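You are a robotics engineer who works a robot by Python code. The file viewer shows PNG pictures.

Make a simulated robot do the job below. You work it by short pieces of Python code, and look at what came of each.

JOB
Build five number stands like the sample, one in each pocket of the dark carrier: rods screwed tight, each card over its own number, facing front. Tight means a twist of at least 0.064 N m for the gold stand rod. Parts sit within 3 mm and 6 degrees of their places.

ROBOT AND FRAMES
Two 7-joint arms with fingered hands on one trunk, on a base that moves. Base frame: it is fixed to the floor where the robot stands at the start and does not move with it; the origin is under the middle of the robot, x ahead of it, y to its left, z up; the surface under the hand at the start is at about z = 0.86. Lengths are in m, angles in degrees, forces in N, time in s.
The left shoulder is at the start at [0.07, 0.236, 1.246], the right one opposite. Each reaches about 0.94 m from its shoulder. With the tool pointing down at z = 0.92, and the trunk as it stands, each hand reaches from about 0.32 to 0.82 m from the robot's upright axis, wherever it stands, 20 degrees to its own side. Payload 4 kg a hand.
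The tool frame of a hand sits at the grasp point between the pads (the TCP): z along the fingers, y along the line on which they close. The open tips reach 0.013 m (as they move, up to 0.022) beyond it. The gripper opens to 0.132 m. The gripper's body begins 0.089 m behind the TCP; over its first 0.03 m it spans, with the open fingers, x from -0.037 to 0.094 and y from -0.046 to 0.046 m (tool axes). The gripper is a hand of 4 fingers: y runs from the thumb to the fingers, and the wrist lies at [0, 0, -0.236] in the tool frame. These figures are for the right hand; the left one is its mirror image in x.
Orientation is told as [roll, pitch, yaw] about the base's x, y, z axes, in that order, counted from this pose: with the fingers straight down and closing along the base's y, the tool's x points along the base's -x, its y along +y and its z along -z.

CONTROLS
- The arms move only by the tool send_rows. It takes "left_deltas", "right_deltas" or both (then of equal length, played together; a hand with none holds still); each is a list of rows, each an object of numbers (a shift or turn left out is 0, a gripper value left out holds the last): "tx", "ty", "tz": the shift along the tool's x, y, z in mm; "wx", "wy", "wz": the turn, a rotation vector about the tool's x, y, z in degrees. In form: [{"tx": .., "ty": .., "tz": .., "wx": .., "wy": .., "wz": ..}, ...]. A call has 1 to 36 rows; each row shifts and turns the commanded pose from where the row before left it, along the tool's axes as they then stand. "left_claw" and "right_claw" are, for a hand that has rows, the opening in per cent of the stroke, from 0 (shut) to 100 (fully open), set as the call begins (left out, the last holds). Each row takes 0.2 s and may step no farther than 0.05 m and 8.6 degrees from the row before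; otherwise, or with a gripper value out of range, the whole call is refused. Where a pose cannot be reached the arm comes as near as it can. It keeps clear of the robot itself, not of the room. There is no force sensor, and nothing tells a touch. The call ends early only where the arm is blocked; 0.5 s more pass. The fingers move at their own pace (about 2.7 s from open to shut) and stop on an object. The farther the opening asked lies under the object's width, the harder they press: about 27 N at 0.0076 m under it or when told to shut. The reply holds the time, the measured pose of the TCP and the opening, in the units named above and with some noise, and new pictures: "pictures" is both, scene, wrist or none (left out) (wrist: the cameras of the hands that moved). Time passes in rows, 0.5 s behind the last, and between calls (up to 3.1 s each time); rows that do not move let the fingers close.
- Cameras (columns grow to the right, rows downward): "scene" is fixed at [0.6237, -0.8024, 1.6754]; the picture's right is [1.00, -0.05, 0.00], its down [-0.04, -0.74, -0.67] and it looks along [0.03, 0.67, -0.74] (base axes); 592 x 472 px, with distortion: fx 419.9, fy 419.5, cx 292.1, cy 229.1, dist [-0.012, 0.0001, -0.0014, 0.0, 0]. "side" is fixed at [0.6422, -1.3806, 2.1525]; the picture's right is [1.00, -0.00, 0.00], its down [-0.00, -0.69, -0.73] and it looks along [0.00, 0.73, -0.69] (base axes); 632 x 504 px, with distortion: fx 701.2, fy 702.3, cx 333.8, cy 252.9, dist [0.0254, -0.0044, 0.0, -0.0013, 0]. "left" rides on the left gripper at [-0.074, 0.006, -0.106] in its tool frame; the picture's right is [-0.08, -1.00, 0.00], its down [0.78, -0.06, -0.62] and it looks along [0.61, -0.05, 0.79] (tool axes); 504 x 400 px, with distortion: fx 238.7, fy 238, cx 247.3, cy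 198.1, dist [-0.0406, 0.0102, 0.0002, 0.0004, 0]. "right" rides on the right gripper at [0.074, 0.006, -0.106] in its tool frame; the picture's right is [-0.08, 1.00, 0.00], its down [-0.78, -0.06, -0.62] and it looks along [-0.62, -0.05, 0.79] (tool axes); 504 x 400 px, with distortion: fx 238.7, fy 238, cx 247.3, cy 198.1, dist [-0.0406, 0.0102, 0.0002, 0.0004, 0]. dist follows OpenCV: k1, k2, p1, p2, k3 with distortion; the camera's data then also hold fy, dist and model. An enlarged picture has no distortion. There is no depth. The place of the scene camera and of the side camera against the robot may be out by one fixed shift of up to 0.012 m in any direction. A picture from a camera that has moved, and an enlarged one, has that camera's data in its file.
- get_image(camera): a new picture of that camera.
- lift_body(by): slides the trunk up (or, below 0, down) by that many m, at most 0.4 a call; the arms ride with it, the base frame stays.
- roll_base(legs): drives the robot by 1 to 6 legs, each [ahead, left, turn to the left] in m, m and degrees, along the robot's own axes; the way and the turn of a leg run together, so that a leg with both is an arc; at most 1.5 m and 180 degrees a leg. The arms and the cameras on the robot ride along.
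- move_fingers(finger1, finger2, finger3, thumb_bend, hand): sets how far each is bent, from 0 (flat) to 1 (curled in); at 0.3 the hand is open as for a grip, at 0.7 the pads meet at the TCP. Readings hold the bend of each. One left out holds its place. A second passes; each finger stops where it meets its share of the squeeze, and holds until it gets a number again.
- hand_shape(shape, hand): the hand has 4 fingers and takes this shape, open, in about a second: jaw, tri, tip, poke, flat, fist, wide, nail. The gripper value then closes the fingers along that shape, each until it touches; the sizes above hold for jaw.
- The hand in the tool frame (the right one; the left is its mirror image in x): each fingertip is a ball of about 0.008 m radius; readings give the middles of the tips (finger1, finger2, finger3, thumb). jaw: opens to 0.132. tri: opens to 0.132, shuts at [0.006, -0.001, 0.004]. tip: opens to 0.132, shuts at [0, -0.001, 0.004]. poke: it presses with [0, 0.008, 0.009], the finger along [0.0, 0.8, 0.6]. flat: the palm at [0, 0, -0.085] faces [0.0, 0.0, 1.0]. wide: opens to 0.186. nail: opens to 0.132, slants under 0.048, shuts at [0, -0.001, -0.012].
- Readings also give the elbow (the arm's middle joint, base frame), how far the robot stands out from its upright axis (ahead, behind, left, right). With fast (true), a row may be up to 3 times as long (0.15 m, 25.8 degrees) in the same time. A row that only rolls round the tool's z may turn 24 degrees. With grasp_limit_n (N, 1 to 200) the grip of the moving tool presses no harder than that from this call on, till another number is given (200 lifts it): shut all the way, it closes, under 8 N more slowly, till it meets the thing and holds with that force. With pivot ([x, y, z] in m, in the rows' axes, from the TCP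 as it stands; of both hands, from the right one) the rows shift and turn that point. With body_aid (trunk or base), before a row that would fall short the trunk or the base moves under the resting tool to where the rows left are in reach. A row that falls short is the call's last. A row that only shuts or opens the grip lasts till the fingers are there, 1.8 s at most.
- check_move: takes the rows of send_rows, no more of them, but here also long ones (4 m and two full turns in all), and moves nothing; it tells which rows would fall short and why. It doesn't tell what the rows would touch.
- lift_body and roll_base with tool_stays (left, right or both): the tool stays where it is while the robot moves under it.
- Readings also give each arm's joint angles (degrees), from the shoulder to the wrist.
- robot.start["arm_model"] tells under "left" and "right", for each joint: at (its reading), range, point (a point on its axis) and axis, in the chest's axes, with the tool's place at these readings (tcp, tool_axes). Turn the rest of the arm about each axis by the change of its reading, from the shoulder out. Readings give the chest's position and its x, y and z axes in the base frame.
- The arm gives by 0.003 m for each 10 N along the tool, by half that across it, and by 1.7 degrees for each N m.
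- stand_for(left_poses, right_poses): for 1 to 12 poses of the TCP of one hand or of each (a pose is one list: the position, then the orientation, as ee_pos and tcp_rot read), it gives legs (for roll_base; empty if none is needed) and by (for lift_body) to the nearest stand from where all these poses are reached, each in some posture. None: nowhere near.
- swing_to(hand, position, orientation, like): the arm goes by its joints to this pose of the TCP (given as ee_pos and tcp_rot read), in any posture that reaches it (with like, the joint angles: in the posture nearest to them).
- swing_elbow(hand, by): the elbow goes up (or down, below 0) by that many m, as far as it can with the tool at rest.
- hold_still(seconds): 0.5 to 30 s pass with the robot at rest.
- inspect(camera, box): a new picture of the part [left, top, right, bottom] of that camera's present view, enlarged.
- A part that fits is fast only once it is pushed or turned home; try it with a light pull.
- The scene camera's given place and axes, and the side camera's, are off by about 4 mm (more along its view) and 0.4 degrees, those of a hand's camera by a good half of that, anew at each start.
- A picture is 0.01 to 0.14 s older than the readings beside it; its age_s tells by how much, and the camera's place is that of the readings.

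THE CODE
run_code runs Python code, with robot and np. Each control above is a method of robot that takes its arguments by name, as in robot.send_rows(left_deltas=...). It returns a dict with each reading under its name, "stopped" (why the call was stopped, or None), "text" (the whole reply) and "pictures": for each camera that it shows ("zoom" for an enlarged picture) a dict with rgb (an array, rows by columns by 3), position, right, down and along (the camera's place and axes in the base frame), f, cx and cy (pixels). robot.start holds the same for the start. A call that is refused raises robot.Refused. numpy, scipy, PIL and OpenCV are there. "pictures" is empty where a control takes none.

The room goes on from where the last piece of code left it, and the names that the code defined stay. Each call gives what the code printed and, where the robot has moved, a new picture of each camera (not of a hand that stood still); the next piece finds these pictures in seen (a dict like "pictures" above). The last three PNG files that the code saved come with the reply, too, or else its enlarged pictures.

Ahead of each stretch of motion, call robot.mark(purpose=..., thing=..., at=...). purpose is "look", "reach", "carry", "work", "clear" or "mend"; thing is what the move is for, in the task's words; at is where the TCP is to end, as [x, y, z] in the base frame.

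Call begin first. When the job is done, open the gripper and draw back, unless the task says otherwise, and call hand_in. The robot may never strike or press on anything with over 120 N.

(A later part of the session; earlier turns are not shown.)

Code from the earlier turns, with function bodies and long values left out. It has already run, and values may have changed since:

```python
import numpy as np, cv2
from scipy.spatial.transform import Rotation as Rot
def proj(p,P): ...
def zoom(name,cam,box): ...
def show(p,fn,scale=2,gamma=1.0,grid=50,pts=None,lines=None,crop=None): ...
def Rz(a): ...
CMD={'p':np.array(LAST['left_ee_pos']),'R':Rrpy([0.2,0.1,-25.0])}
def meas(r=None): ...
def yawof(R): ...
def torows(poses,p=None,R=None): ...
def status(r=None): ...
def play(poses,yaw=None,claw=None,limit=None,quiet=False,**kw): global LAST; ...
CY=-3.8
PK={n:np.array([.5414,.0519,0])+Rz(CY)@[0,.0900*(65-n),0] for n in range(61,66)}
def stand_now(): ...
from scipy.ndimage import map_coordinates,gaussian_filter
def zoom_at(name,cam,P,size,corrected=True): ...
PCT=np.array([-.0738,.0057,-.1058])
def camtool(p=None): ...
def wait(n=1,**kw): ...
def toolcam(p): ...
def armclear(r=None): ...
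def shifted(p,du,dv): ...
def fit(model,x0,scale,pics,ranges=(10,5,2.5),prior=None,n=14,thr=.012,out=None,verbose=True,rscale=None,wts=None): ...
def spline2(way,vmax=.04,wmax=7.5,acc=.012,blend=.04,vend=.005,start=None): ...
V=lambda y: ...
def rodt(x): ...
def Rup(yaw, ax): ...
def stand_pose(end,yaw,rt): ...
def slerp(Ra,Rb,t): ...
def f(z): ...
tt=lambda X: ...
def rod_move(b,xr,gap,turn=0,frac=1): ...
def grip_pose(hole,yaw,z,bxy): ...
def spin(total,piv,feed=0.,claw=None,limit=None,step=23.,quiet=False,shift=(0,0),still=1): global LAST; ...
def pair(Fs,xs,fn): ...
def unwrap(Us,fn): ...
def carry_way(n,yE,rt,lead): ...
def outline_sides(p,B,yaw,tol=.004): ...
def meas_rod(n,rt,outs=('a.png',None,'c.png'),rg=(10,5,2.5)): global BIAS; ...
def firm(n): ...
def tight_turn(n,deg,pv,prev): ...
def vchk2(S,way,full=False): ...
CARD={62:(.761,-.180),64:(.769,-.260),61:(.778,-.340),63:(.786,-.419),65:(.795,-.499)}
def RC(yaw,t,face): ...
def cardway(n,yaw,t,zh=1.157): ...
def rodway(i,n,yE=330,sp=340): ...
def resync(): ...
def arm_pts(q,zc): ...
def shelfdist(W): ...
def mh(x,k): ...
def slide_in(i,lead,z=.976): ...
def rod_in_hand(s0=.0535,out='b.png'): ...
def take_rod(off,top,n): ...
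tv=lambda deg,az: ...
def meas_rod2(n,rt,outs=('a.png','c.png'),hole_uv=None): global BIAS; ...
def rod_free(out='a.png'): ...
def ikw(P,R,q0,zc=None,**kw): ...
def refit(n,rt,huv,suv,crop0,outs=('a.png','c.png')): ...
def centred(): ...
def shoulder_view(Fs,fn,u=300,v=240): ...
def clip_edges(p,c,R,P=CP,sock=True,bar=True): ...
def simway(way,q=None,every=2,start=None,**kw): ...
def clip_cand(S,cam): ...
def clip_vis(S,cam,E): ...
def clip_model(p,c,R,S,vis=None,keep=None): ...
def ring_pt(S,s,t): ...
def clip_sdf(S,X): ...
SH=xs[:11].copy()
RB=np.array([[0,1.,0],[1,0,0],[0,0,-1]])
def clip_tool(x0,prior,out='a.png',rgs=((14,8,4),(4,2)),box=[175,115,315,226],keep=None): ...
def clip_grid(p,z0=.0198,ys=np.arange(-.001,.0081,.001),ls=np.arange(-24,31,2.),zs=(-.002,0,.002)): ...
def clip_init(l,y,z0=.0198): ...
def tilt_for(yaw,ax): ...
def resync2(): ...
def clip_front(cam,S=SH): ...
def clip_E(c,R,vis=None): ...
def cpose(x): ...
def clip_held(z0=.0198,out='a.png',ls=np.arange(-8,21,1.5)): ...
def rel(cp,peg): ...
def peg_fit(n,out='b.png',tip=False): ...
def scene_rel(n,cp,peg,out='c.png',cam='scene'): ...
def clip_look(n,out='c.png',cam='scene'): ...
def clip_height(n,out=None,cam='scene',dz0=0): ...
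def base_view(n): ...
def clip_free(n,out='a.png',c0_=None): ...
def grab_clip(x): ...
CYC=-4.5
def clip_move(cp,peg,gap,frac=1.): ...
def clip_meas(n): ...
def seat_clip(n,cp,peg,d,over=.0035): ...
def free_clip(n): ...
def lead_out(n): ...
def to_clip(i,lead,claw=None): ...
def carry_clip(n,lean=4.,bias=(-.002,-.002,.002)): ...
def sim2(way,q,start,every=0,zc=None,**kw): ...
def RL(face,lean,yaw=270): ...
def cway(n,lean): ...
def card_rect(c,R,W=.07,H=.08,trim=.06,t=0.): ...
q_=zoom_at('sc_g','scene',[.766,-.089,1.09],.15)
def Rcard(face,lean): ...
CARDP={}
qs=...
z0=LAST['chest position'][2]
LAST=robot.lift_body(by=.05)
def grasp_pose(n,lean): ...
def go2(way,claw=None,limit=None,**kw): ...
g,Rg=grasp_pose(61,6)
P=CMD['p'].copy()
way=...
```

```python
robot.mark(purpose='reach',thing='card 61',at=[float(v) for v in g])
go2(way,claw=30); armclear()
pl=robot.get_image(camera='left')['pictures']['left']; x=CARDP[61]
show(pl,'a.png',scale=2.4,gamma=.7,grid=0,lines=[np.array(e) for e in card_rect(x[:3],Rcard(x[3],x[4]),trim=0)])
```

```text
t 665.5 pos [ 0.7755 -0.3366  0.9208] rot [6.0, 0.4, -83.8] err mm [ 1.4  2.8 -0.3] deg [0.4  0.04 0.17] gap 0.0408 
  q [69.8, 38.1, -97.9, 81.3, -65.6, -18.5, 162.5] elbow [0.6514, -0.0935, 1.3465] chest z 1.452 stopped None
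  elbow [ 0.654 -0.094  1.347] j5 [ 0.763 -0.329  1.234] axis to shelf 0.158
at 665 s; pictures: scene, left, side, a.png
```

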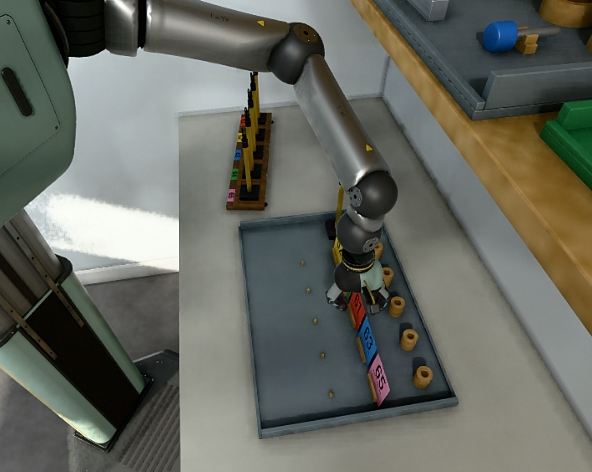

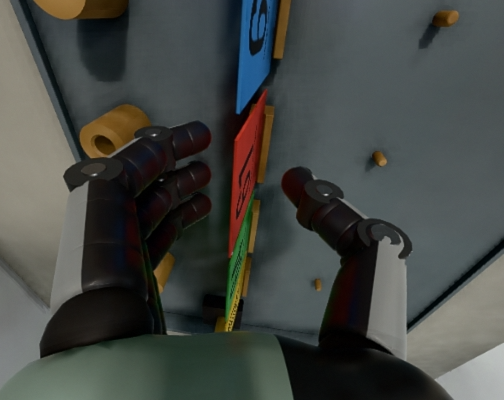

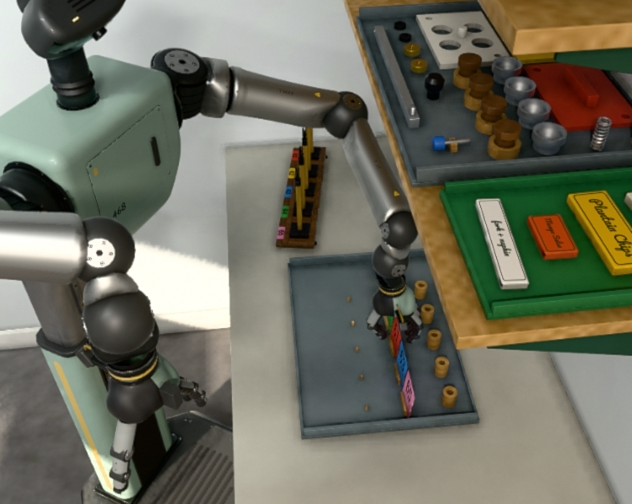

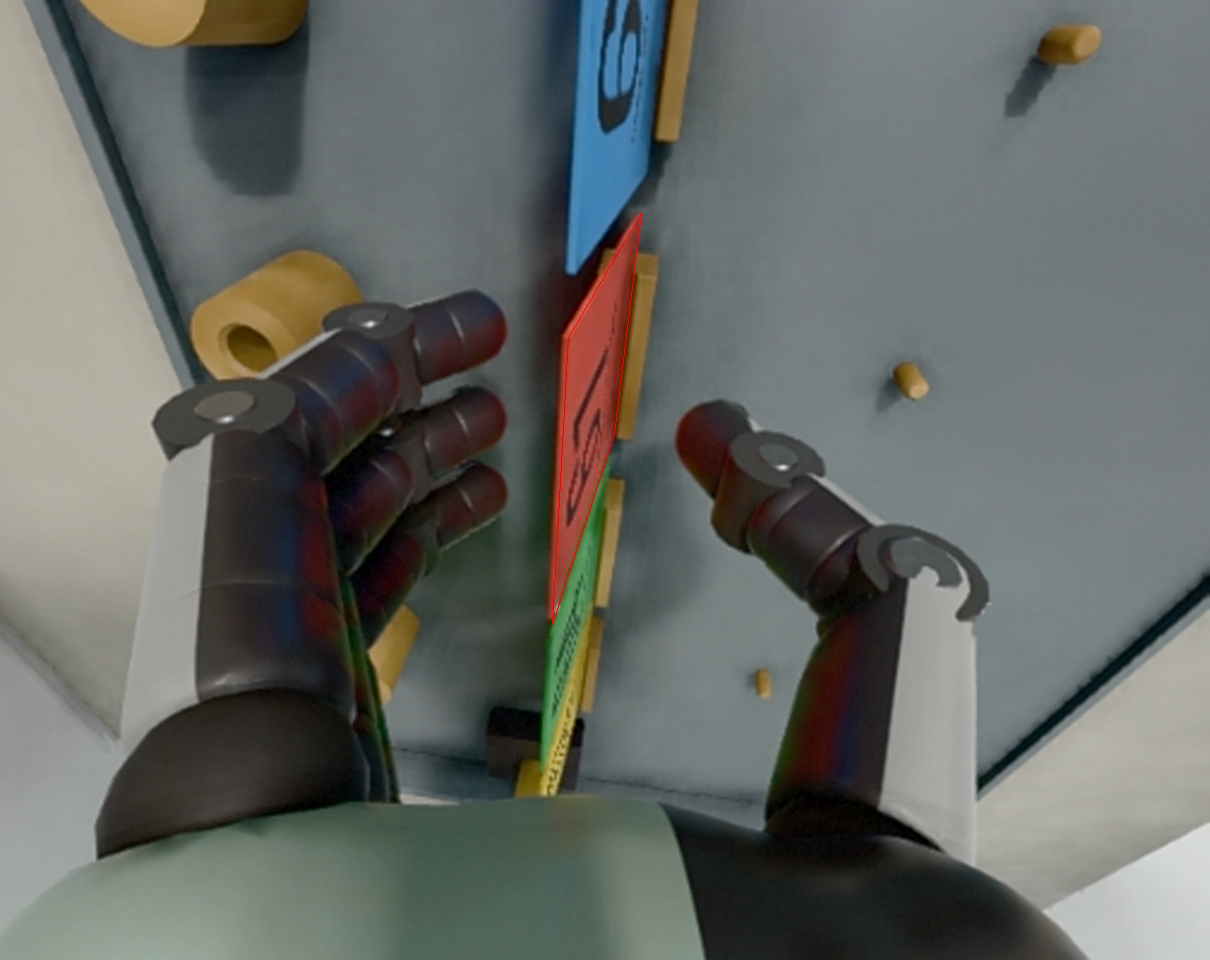

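```python
CT=.0014; BOXK=[140,75,370,258]
HUE={61:2,62:52,63:205,64:135,65:322}
def card_map(p,n):
    hsv=cv2.cvtColor(cv2.GaussianBlur(p['rgb'],(0,0),.7).astype(np.float32)/255,cv2.COLOR_RGB2HSV); dh=abs((hsv[...,0]-HUE[n]+180)%360-180)
    ch=hsv[...,1]*hsv[...,2]*np.exp(-(dh/(9 if n==62 else 25))**2); q=dict(p); q['rgb']=np.repeat(np.clip(ch*255/max(np.percentile(ch,99.5),.05)*.9,0,235)[...,None]+20,3,2).astype(np.uint8); return q
def card_edges(cam,c,R,W=.07,H=.08,k=3):
    s=np.sign((np.array(cam)-c)@R[:,0]); loc=R.T@(np.array(cam)-c); Q=np.array([[0,-W/2,0],[0,W/2,0],[0,W/2,H],[0,-W/2,H]]); E=[]
    for i in range(4):
        a,b=Q[i],Q[(i+1)%4]; ins=np.array([0,0,H/2])-(a+b)/2; ins/=np.linalg.norm(ins); face=(loc-a)@ins<0; t=np.array([(-s if face else s)*CT/2,0,0])
        for j in range(k): E.append((c+R@(a+(b-a)*(.04+.92*j/k)+t),c+R@(a+(b-a)*(.04+.92*(j+1)/k)+t),R@ins,np.array([.58,.58,.58])))
    return E
def kpose(x): 
    R=Rot.from_rotvec(np.radians(x[3:6])).as_matrix()@RB; return np.array(x[:3])-R[:,2]*.05,R    # x[:3] = the point 50 mm up the card's middle line
def card_tool(n,x0,prior=(.004,.004,.004,6,2,3),rgs=((16,9),(5,3),(2.5,2)),out='a.png'):
    p=zoom('lk','left',[120,60,380,266]); q=toolcam(card_map(p,n)); x=np.array(x0,float)
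    for rg in rgs: x=fit(lambda x,k:(q,card_edges(PCT,*kpose(x))),x,[.001]*3+[1]*3,[q],ranges=rg,n=8,prior=prior,thr=.03,verbose=False)
    if out: show(toolcam(p),out,scale=2,gamma=.65,grid=0,lines=[np.array(e[:2]) for e in card_edges(PCT,*kpose(x))])
    print('card',n,'grip point in tool mm',(x[:3]*1000).round(1),'turn',x[3:].round(1)); return x,kpose(x)
def card_pred(n):
    pc,Rc=camtool(); x=CARDP[n]; R=Rcard(x[3],x[4]); Rt_=Rc.T@R; return np.r_[Rc.T@(x[:3]+R[:,2]*.05-pc),np.degrees(Rot.from_matrix(Rt_@RB.T).as_rotvec())]
x0=card_pred(61); print(x0); xk,kp=card_tool(61,x0,rgs=((6,4),(2.5,2)))
```

```text
[-0.0022  0.0008  0.0043 11.6346 -0.322   0.1432]
card 61 grip point in tool mm [-2.5  0.9  6.8] turn [12.3 -2.2  0.6]
at 665 s; pictures: a.png
```

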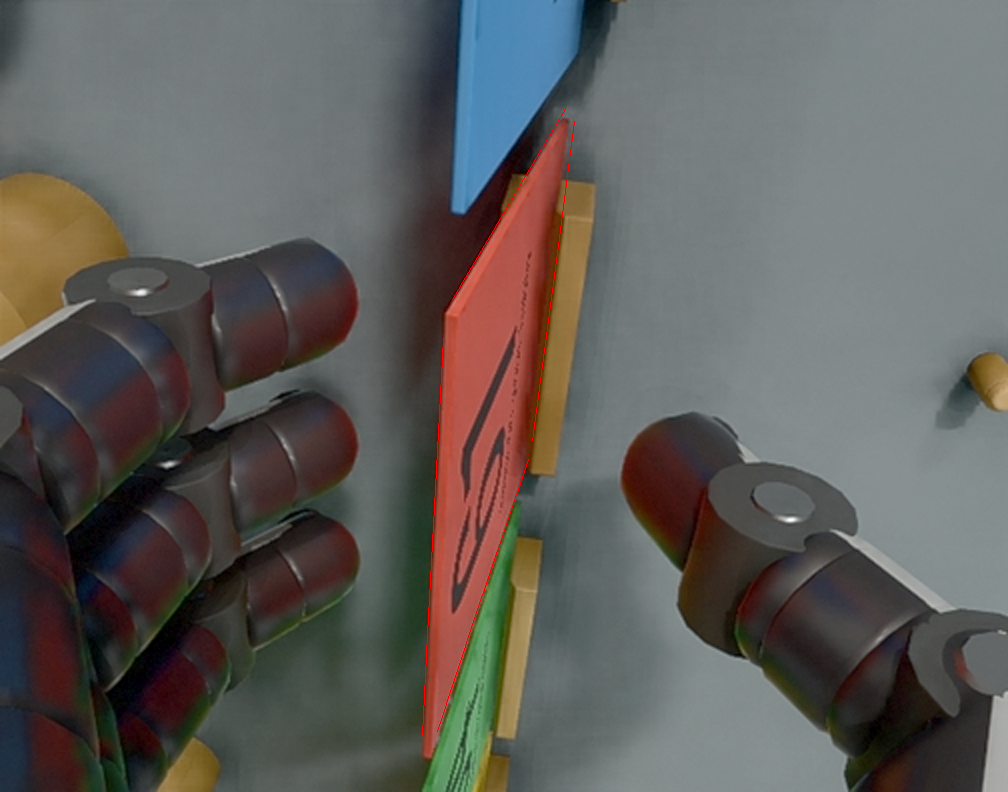

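```python
def card_pred(n):
    ps=[camtool() for _ in range(4)]; pc=np.mean([a[0] for a in ps],0); Rc=Rot.from_matrix([a[1] for a in ps]).mean().as_matrix()
    x=CARDP[n]; R=Rcard(x[3],x[4]); return np.r_[Rc.T@(x[:3]+R[:,2]*.05-pc),np.degrees(Rot.from_matrix(Rc.T@R@RB.T).as_rotvec())]
x0=card_pred(61); print(x0)
P=CMD['p']+CMD['R']@[x0[0],xk[1]-.0025,x0[2]-.0055]
play([(P,CMD['R'])],quiet=True); xpre=card_pred(61); print('before closing',xpre)
wait(2,claw=0,limit=10); print(LAST['left_fingertips'])
pl=zoom('lk','left',[120,60,380,266]); show(pl,'a.png',scale=2,gamma=.65,grid=0)
q_=zoom_at('side_g','side',[*CARD[61],.91],.13); x=CARDP[61]; show(q_,'b.png',scale=1.5,gamma=.8,grid=0,lines=[np.array(e) for e in card_rect(x[:3],Rcard(x[3],x[4]),trim=0)])
```

```text
[-0.0022  0.0008  0.0043 11.6346 -0.322   0.1432]
before closing [ 0.0001  0.0025  0.0065 11.535  -0.2564  0.2792]
t 668.5 pos [ 0.7731 -0.3364  0.9217] rot [6.1, 0.4, -83.9] err mm [ 0.5  5.3 -0.4] deg [ 0.41 -0.06  0.07] gap 0.0007 
  q [69.9, 38.0, -97.8, 81.5, -65.8, -18.7, 162.8] elbow [0.6538, -0.0955, 1.3483] chest z 1.452 stopped None
[[-0.0229, 0.0053, 0.0039], [-0.0005, 0.0035, 0.0055], [0.0228, 0.0042, 0.0057], [-0.0004, -0.0101, 0.0019]]
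at 669 s; pictures: scene, left, side, a.png, b.png
```

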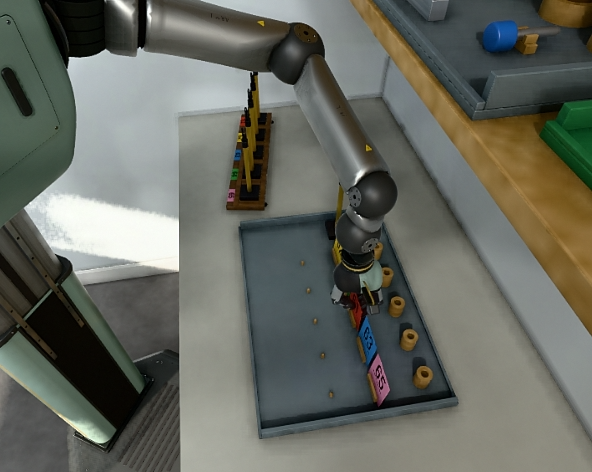

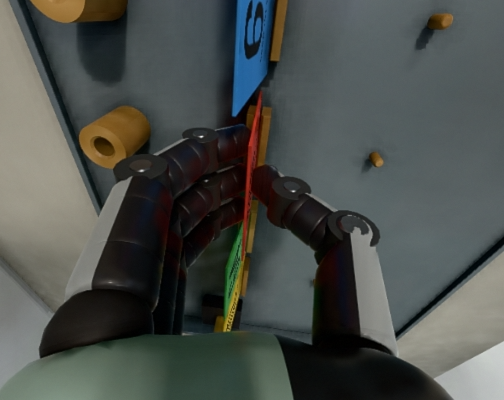

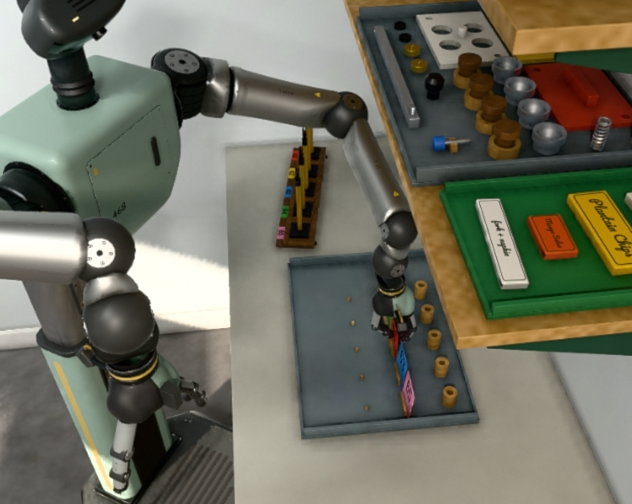

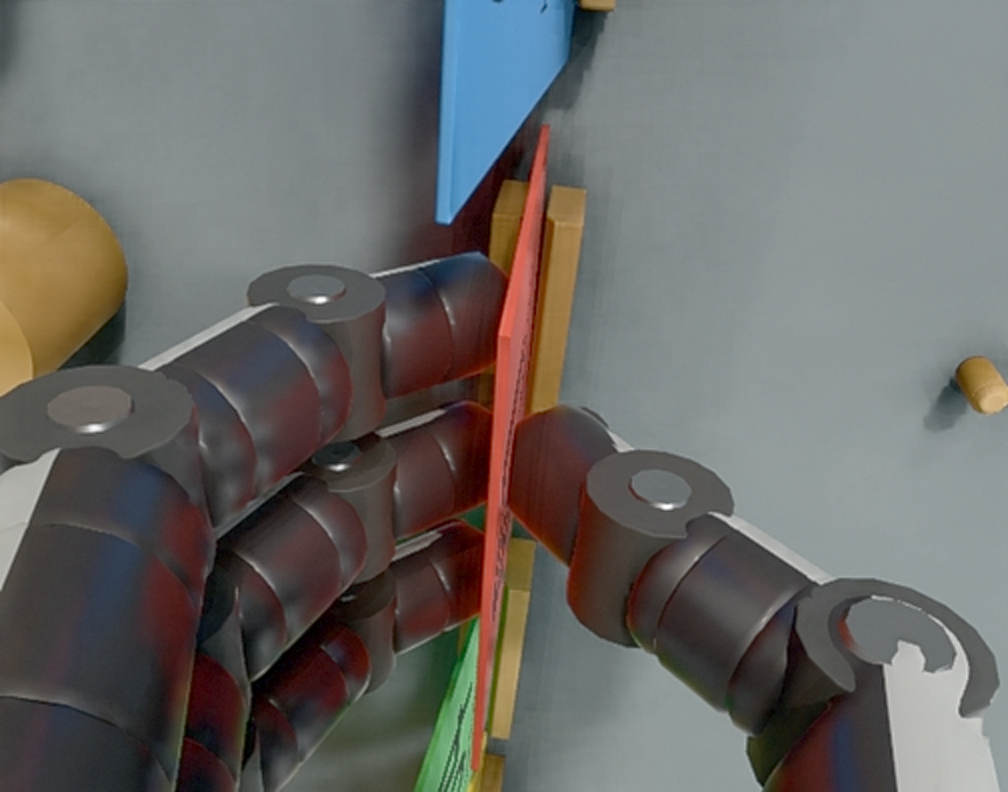

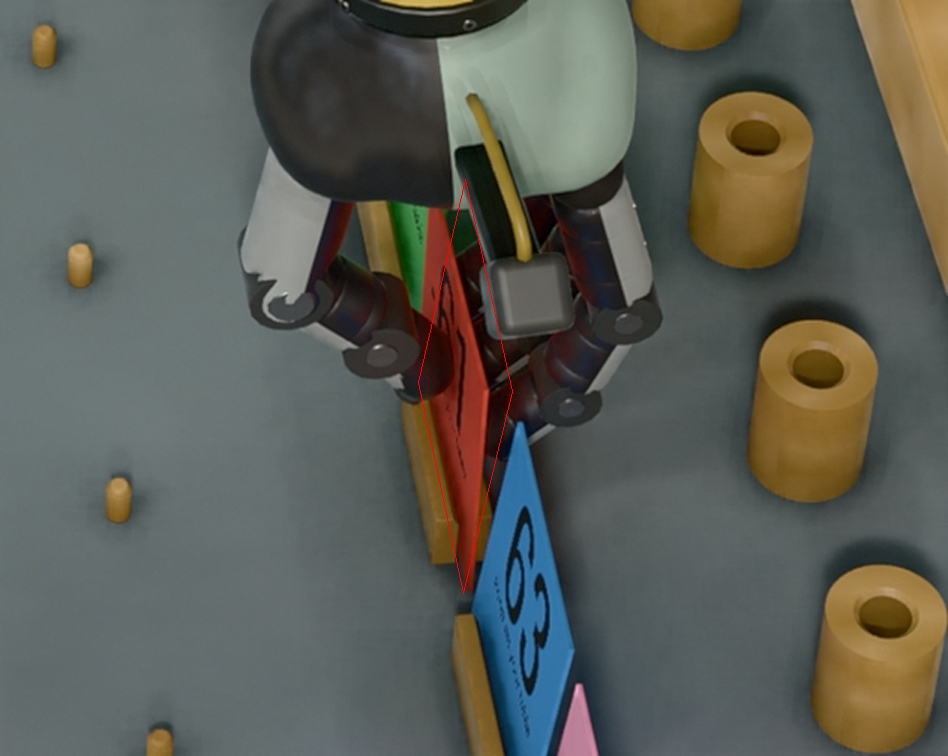

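```python
_card_edges=card_edges
def card_edges(cam,c,R,W=.07,H=.08,k=3):
    E=_card_edges(cam,c,R,W,H,k); loc=R.T@(np.array(cam)-c); s=np.sign(loc[1]); w=np.array([.58,.58,.58])
    for y,z,ins in((s*W/2,0,[0,-s*.7,.7]),(-s*W/2,H,[0,s*.7,-.7])):
        E+=[(c+R@[-CT*.3,y,z],c+R@[CT*.3,y,z],R@np.array(ins),w)]*2
    return E
def card_tool(n,x0,out='a.png',search=True):
    p=zoom('lk','left',[120,60,380,266]); q=toolcam(card_map(p,n)); x=np.array(x0,float); g=q['rgb'][...,0].astype(np.float32)
    if search:
        best=[]
        for l in np.arange(x[3]-8,x[3]+8.1,.7):
            xx=x.copy(); xx[3]=l; E=card_edges(PCT,*kpose(xx))[:12]; M=np.array([e[0]+(e[1]-e[0])*f for e in E for f in(.2,.5,.8)]); T=np.array([e[1]-e[0] for e in E for f in range(3)]); I=np.array([e[2] for e in E for f in range(3)])
            for dy in np.arange(-.006,.0061,.0004):
                uv=proj(q,M+[0,dy,0]); t=proj(q,M+[0,dy,0]+T*.01)-uv; t/=np.linalg.norm(t,axis=1)[:,None]; nr=np.stack([t[:,1],-t[:,0]],1); nr*=np.sign(((proj(q,M+[0,dy,0]+I*.001)-uv)*nr).sum(1))[:,None]
                a,b=uv+nr*2,uv-nr*2; best.append(((map_coordinates(g,[a[:,1],a[:,0]],order=1,mode='nearest')-map_coordinates(g,[b[:,1],b[:,0]],order=1,mode='nearest')).sum(),l,dy))
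        _,x[3],dy=max(best); x[1]+=dy
    for rg in((5,3),(2.5,2)): x=fit(lambda x,k:(q,card_edges(PCT,*kpose(x))),x,[.001]*3+[1]*3,[q],ranges=rg,n=6,prior=(.0005,.004,.0005,6,.25,3),thr=.03,verbose=False)
    if out: show(toolcam(p),out,scale=2,gamma=.65,grid=0,lines=[np.array(e[:2]) for e in card_edges(PCT,*kpose(x))])
    print('card',n,'grip point in tool mm',(x[:3]*1000).round(1),'turn',x[3:].round(1)); return x,kpose(x)
xk,kp=card_tool(61,[0,-.002,.0065,6,0,0])
def hover_pose(n,kp,gap,face=-4.3,bias=(0,0,0)):
    R=Rz(face)@kp[1].T; return np.r_[PK[n][:2],1.0435+.053+gap]-R@kp[0]-np.array(bias),R
def carry_way(n,kp,gap=.010,bias=(0,0,0)):
    P=CMD['p'].copy(); E,Rb=hover_pose(n,kp,gap,bias=bias); up=CMD['R']@kp[1][:,2]
    w=[(P+up*.04,CMD['R']),(P+[-.075,.015,.055],RL(-2,4)),([.635,-.13,1.04],V(250)),([.592,-.025,1.135],RL(-12,2))]
    if n<65: w+=[([.548,.05,1.166],RL(-5,4)),(E+[-.004,-.03,.003],Rb)]
    else: w+=[(E+[.01,-.01,.006],Rb)]
    return w+[(E,Rb)]
w=carry_way(61,kp); print(w[-1][0]); print(sim2(w,LAST['left_joint angles'],None,every=2,vend=.004)); print(robot.check_move(left_deltas=torows(spline2(w,vend=.004)))['text'][:200])
for Pp,R in spline2(w,vend=.004): 
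    c=Pp+R@kp[0]; e=R@kp[1][:,1]; print((c+e*.035).round(3),(c-e*.035).round(3))
```

```text
card 61 grip point in tool mm [-0.4 -1.7  6.1] turn [ 5.4 -0.1 -1. ]
[0.5664 0.4114 1.1627]
   [ 0.773 -0.342  0.934] elbow [ 0.66 -0.1   1.35] 0.154 [ 71.  38. -97.  82. -67. -18. 164.] 0.0
   [ 0.734 -0.334  0.97 ] elbow [ 0.66 -0.07  1.37] 0.139 [ 73.  42. -96.  95. -72. -19. 168.] 0.0
   [ 0.684 -0.283  0.991] elbow [ 0.64 -0.01  1.38] 0.127 [ 74.  53. -96. 110. -74. -19. 165.] 0.0
   [ 0.66  -0.21   1.014] elbow [0.6  0.06 1.4 ] 0.117 [ 75.  66. -97. 120. -75. -17. 154.] 0.0
   [ 0.637 -0.138  1.04 ] elbow [0.55 0.12 1.43] 0.131 [ 77.  80. -96. 127. -76. -14. 142.] 0.0
   [ 0.614 -0.078  1.087] elbow [0.47 0.17 1.45] 0.119 [ 81.  95. -93. 134. -80.  -9. 138.] 0.0
   [ 0.588 -0.02   1.134] elbow [0.39 0.19 1.48] 0.109 [ 77. 110. -81. 139. -83.  -1. 133.] 0.0001
   [0.555 0.046 1.161] elbow [0.29 0.2  1.49] 0.135 [ 78. 126. -79. 139. -83.   3. 123.] 0.0
   [0.551 0.125 1.166] elbow [0.25 0.19 1.5 ] 0.131 [ 79. 133. -81. 128. -81.   5. 106.] 0.0
   [0.555 0.205 1.166] elbow [0.25 0.19 1.5 ] 0.119 [ 77. 134. -83. 113. -80.   7.  90.] 0.0
   [0.558 0.284 1.166] elbow [0.27 0.19 1.51] 0.105 [ 75. 131. -85.  96. -78.  10.  76.] 0.0
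   [0.562 0.364 1.166] elbow [0.31 0.19 1.51] 0.089 [ 70. 125. -86.  74. -76.  16.  61.] 0.0
   [0.566 0.407 1.163] elbow [0.35 0.19 1.51] 0.076 [ 66. 118. -87.  58. -76.  22.  53.] 0.0
   [0.566 0.411 1.163] elbow [0.35 0.19 1.51] 0.074 [ 66. 118. -87.  56. -76.  23.  52.] 0.0
(array([ 65.6997, 117.665 , -87.4515,  56.1526, -75.5161,  22.9145,  51.8376]), (np.float64(0.074), array([0.57, 0.41, 1.16])), np.float64(0.0002), 26)
every row is in reach
left fingertips at the last pose, as now bent (base frame): [[0.568, 0.39, 1.161], [0.569, 0.413, 1.16], [0.571, 0.436, 1.16], [0.555, 0.414, 1.161]]
[ 0.768 -0.308  0.878] [ 0.776 -0.377  0.878]
[ 0.762 -0.306  0.9  ] [ 0.769 -0.376  0.9  ]
[ 0.731 -0.3    0.913] [ 0.734 -0.369  0.914]
[ 0.699 -0.281  0.923] [ 0.697 -0.351  0.923]
[ 0.683 -0.248  0.935] [ 0.677 -0.317  0.935]
[ 0.673 -0.211  0.947] [ 0.663 -0.281  0.947]
[ 0.663 -0.175  0.958] [ 0.649 -0.243  0.958]
[ 0.652 -0.139  0.97 ] [ 0.634 -0.206  0.97 ]
[ 0.642 -0.103  0.984] [ 0.621 -0.17   0.984]
[ 0.63  -0.072  1.005] [ 0.609 -0.139  1.005]
[ 0.618 -0.044  1.031] [ 0.599 -0.111  1.031]
[ 0.605 -0.015  1.056] [ 0.59  -0.083  1.056]
[0.59  0.015 1.078] [ 0.578 -0.054  1.078]
[0.571 0.046 1.094] [ 0.562 -0.023  1.094]
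[0.555 0.081 1.105] [0.549 0.011 1.105]
[0.55 0.12 1.11] [0.545 0.05  1.11 ]
[0.551 0.16  1.11 ] [0.547 0.09  1.11 ]
[0.553 0.2   1.11 ] [0.548 0.13  1.11 ]
[0.555 0.239 1.11 ] [0.55 0.17 1.11]
[0.557 0.279 1.11 ] [0.552 0.209 1.11 ]
[0.559 0.319 1.11 ] [0.554 0.249 1.11 ]
[0.561 0.359 1.11 ] [0.556 0.289 1.11 ]
[0.563 0.399 1.109] [0.558 0.329 1.109]
[0.565 0.426 1.108] [0.56  0.357 1.108]
[0.567 0.442 1.107] [0.562 0.372 1.107]
[0.568 0.446 1.106] [0.563 0.376 1.106]
at 669 s; pictures: scene, side, a.png
```

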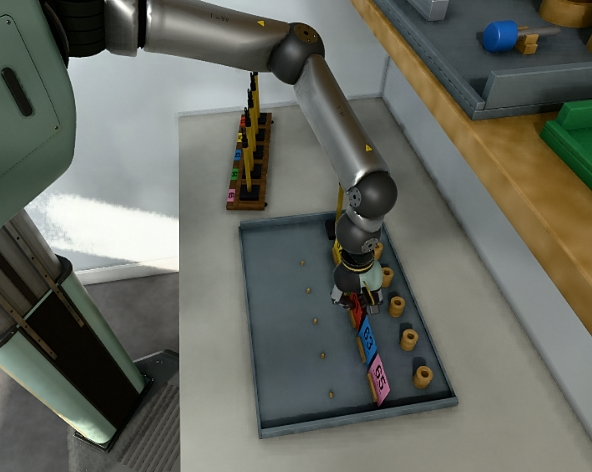

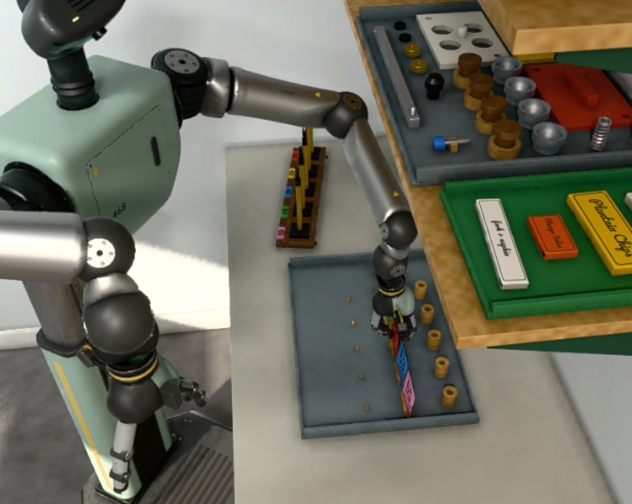

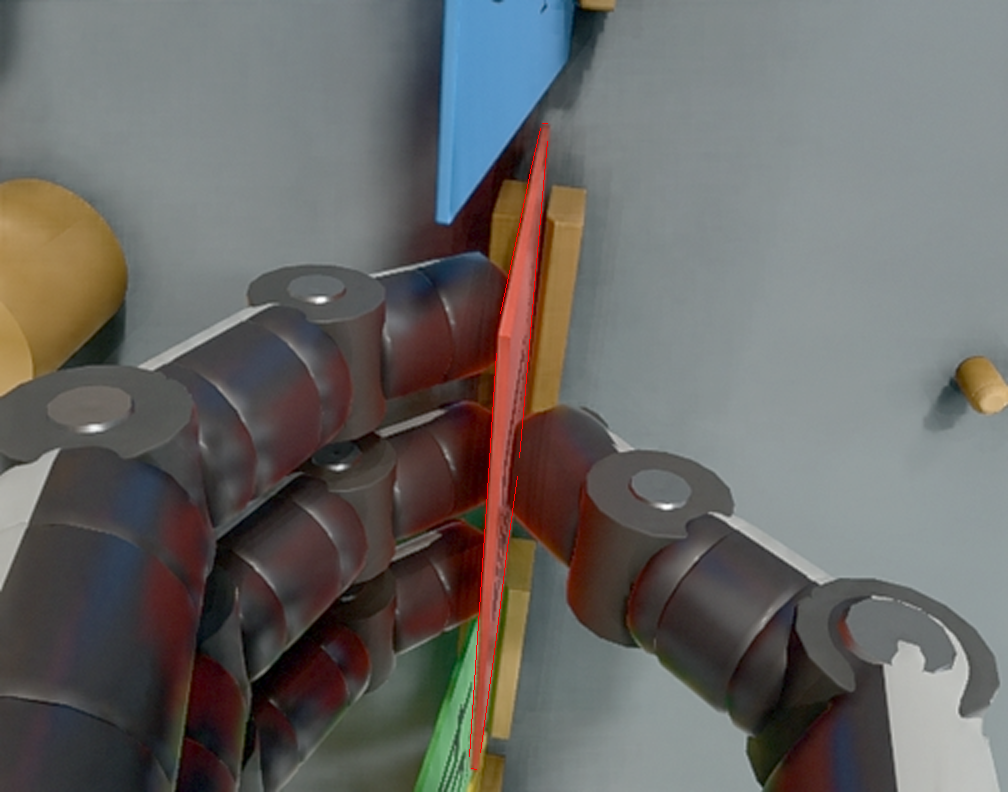

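```python
def hover_pose(n,kp,gap,face=-4.3,extra=0.,bias=(0,0,0)):
    R=Rcard(face,-extra)@kp[1].T; return np.r_[PK[n][:2],1.0435+.053+gap]-R@kp[0]-np.array(bias),R
def carry_way(n,kp,gap=.010,extra=0.,bias=(0,0,0)):
    P=CMD['p'].copy(); E,Rb=hover_pose(n,kp,gap,extra=extra,bias=bias); up=CMD['R']@kp[1][:,2]
    w=[(P+up*.045,CMD['R']),(P+[-.075,.015,.058],RL(-2,4)),([.635,-.13,1.04],V(250)),([.592,-.025,1.137],RL(-12,2))]
    if n<65: w+=[([.548,.05,1.168],RL(-5,4)),(E+[-.004,-.03,.003],Rb)]
    else: w+=[(E+[.01,-.01,.006],Rb)]
    return w+[(E,Rb)]
w=carry_way(61,kp,gap=.008,extra=5,bias=(0,.003,0)); print(sim2(w,LAST['left_joint angles'],None,vend=.004))
robot.mark(purpose='carry',thing='card 61',at=[float(PK[61][0]),float(PK[61][1]),1.124])
go2(w,vend=.004); armclear(); print(LAST['left_fingertips']); xk,kp=card_tool(61,xk)
def card_look(n,out='c.png',cam='scene',z=1.115):
    S0=np.r_[PK[n][:2],z]; q=zoom_at('sc_g' if cam=='scene' else 'side_g',cam,S0,.1); u,w=proj(q,S0)[0].astype(int); show(q,out,scale=3,gamma=.6,grid=0,crop=(max(u-110,0),max(w-170,0),u+110,w+150)); return q
card_look(61)
```

```text
(array([ 70.78  , 122.847 , -90.0314,  62.0739, -71.5188,  22.773 ,  53.3237]), (np.float64(0.106), array([0.56, 0.41, 1.16])), np.float64(0.0003), 26)
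t 674.8 pos [0.5604 0.4097 1.1626] rot [10.2, 0.3, -95.4] err mm [-1.2  1.   2. ] deg [ 0.09  0.19 -0.09] gap 0.0001 
  q [55.2, 124.5, -93.3, 67.6, -55.0, 34.2, 64.5] elbow [0.3231, 0.1849, 1.5492] chest z 1.4514 stopped None
  elbow [0.326 0.187 1.546] j5 [0.519 0.375 1.462] axis to shelf 0.111
[[-0.0229, 0.0053, 0.0039], [-0.0005, 0.0035, 0.0055], [0.0223, 0.0029, 0.0058], [-0.0001, -0.0101, 0.0029]]
card 61 grip point in tool mm [-1.2 -1.9  5.9] turn [ 7.5 -0.5 -1.7]
at 675 s; pictures: scene, left, side, a.png, c.png
```

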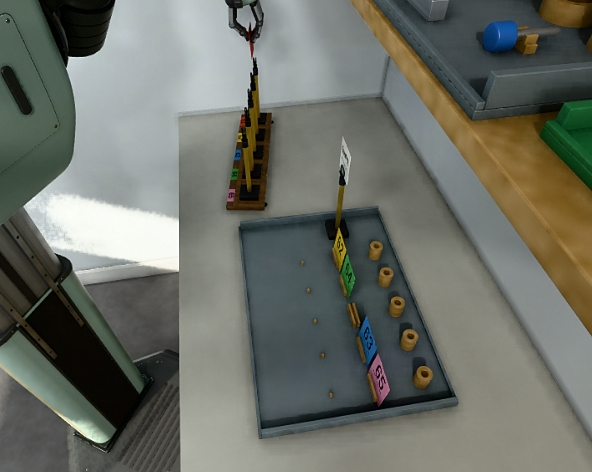

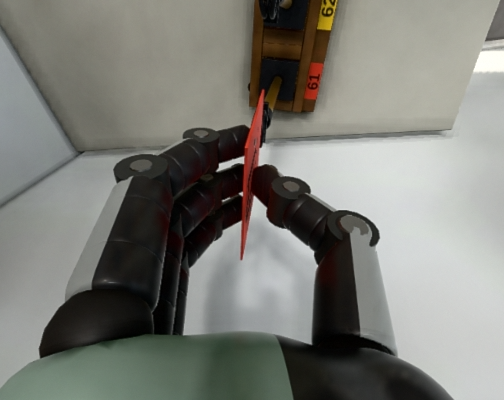

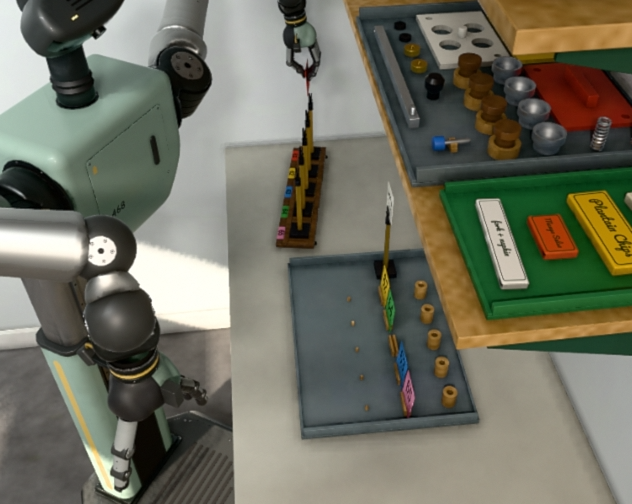

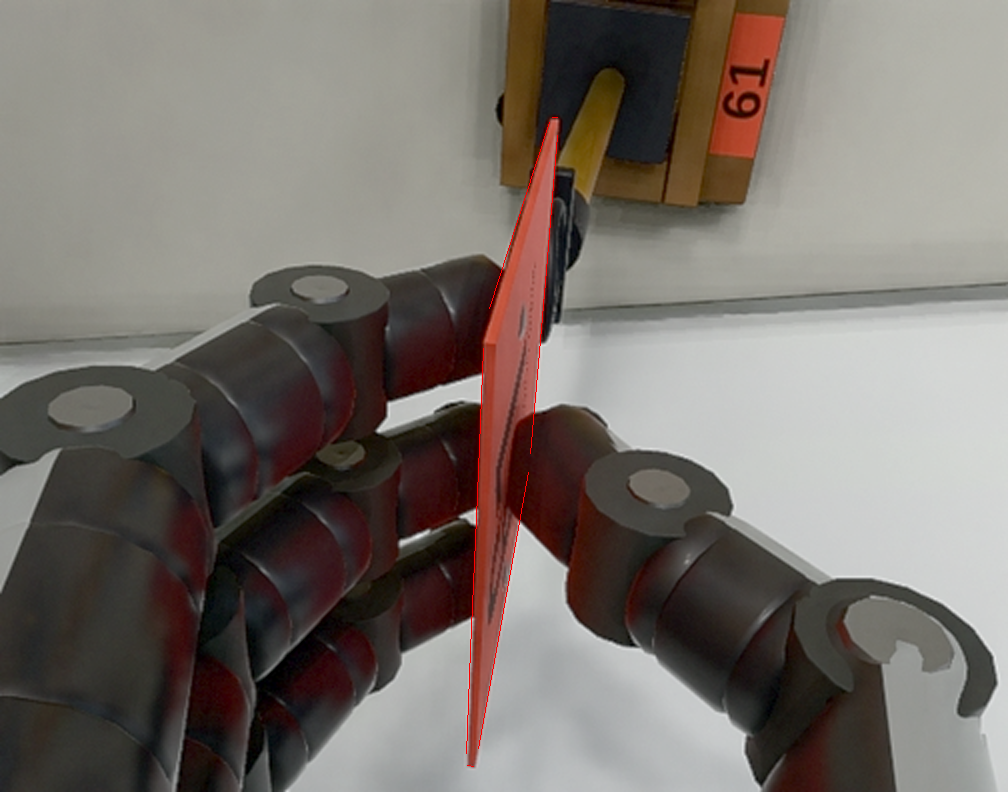

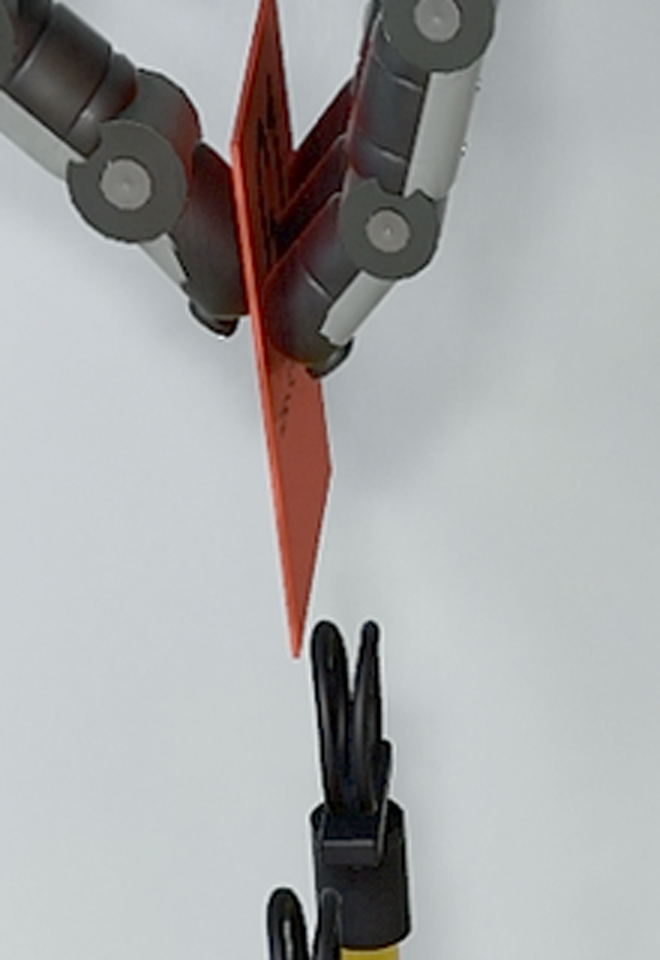

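```python
import inspect as _i
print(SH, PK, CY, CYC, CARD if np.size(CARD)<30 else '', HUE)
```

```text
[0.0079 0.0205 0.0178 0.005  0.0214 0.0248 0.0139 0.0378 0.0026 0.0016 0.0015] {61: array([0.5653, 0.4111, 0.    ]), 62: array([0.5593, 0.3213, 0.    ]), 63: array([0.5533, 0.2315, 0.    ]), 64: array([0.5474, 0.1417, 0.    ]), 65: array([0.5414, 0.0519, 0.    ])} -3.8 -4.5 {62: (0.761, -0.18), 64: (0.769, -0.26), 61: (0.778, -0.34), 63: (0.786, -0.419), 65: (0.795, -0.499)} {61: 2, 62: 52, 63: 205, 64: 135, 65: 322}
at 675 s; pictures: none, as the robot has not moved
```

```python
q=card_look(61,'c.png'); q2=card_look(61,'b.png',cam='side')
p=robot.get_image(camera='left')['pictures']['left']; show(p,'a.png',scale=2,gamma=.7,grid=0)
print(camtool())
```

```text
(array([0.5611, 0.4086, 1.1638]), array([[ 0.0941,  0.9791,  0.1802],
       [ 0.9955, -0.0938, -0.0104],
       [ 0.0067,  0.1803, -0.9836]]))
at 675 s; pictures: c.png, b.png, a.png
```

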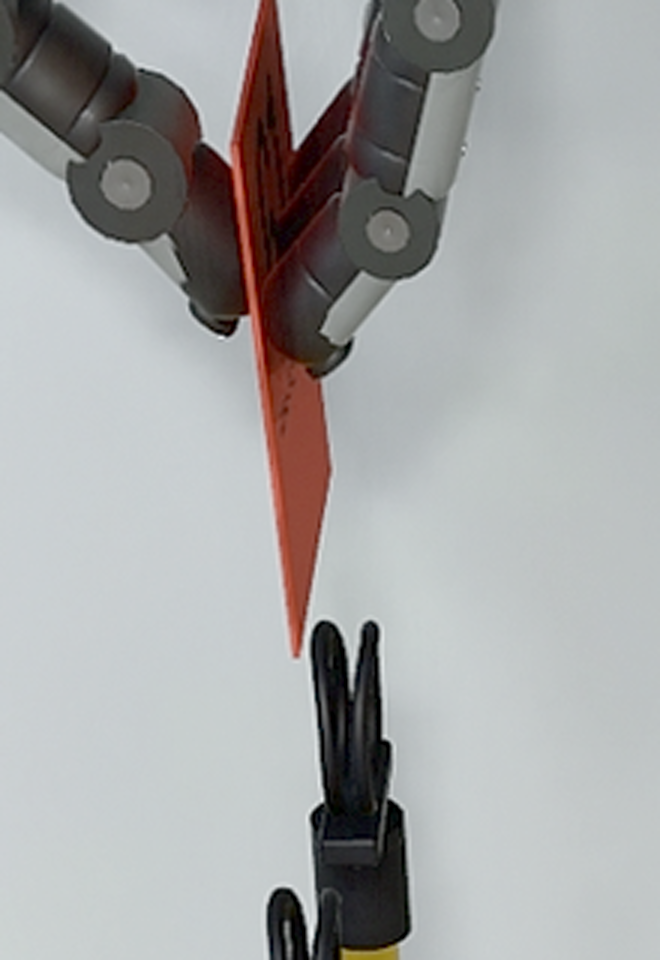

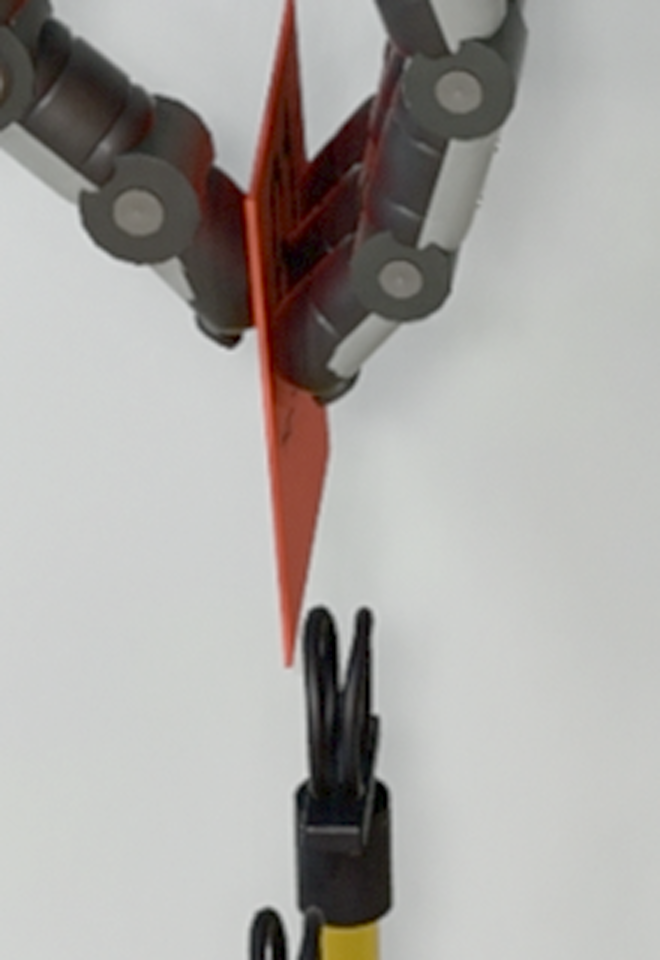

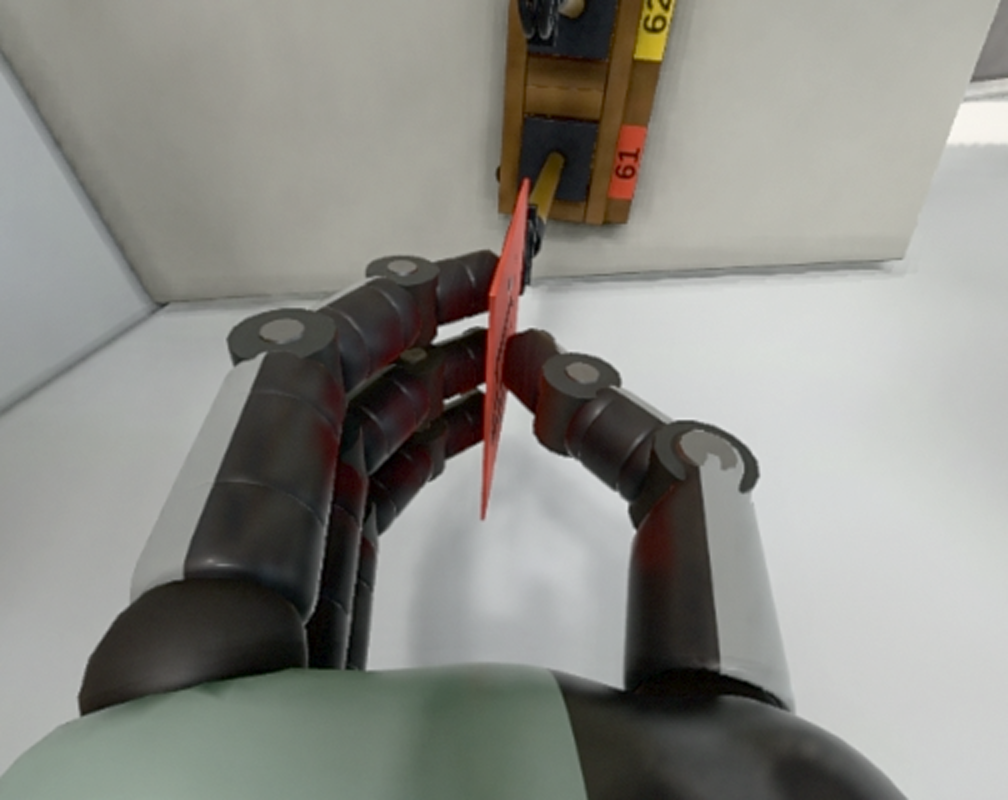

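```python
FOOT={61:(0.5657,0.4111),62:(0.5585,0.3204),63:(0.5519,0.2310),64:(0.5459,0.1395),65:(0.5404,0.0504)}
CYAW={61:-3.5,62:-3.8,63:-4.2,64:-3.6,65:2.4}
ZF=1.0425
def toolnow(k=6):
    ps=[camtool() for _ in range(k)]; return np.mean([a[0] for a in ps],0),Rot.from_matrix([a[1] for a in ps]).mean().as_matrix()
def cpose(x): return np.array(x[:3]),Rz(x[3])@Rot.from_rotvec([0,np.radians(x[4]),0]).as_matrix()@Rot.from_rotvec([np.radians(x[5]),0,0]).as_matrix()
def cpar(c,R):
    e=Rot.from_matrix(R).as_euler('ZYX',degrees=True); return np.r_[c,e]
pc,Rc=toolnow(); print(pc)
xk,kp=card_tool(61,xk,out='a.png')
cw=pc+Rc@kp[0]; Rw=Rc@kp[1]; print('card by hand cam',cpar(cw,Rw).round(4), 'rel',((cw-np.r_[FOOT[61],ZF+.053])*1000).round(1))
def fixed_reg(n,cam,z=1.115,keep=None,size=.1):
    """zoom of a fixed camera, shifted so that the clip model sits on the clip"""
    S0=np.r_[FOOT[n],ZF]; q=zoom_at('sc_g' if cam=='scene' else 'side_g',cam,np.r_[FOOT[n],z],size); Rk=Rz(CYAW[n])
    vis=clip_model(q,S0,Rk,SH,keep=keep or(lambda e:e[3] in('ring','sock','foot')))
    def m(x,k):
        qq=shifted(q,x[0],x[1]); return qq,clip_model(qq,S0,Rk,SH,vis)
    x=fit(m,[0,0],[1,1],[q],ranges=(10,5,2.5,2),n=3,verbose=True); return shifted(q,*x),m(x,0)[1],x
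qs,Es,xs=fixed_reg(61,'scene'); qd,Ed,xd=fixed_reg(61,'side'); print(xs,xd)
def drawrel(q,E,c,R,out,n,z=1.11):
    u,w=proj(q,np.r_[FOOT[n],z])[0].astype(int)
    show(q,out,scale=3,gamma=.6,grid=0,crop=(max(u-90,0),max(w-190,0),u+90,w+150),lines=[np.array(e[:2]) for e in E+card_edges(q['position'],c,R)])
drawrel(qs,Es,cw,Rw,'b.png',61); drawrel(qd,Ed,cw,Rw,'c.png',61)
```

```text
[0.5611 0.4086 1.1638]
card 61 grip point in tool mm [-1.  -1.9  6. ] turn [ 7.5 -0.7 -1.7]
card by hand cam [ 0.5628  0.4071  1.1076 -3.7851 -2.9312 -0.527 ] rel [-2.9 -4.  12.1]
  fit: n [(203, 204)] median px [np.float64(0.2)]
  fit: n [(208, 210)] median px [np.float64(0.37)]
[0.4334 0.8249] [-0.5229 -0.1071]
at 675 s; pictures: a.png, b.png, c.png
```

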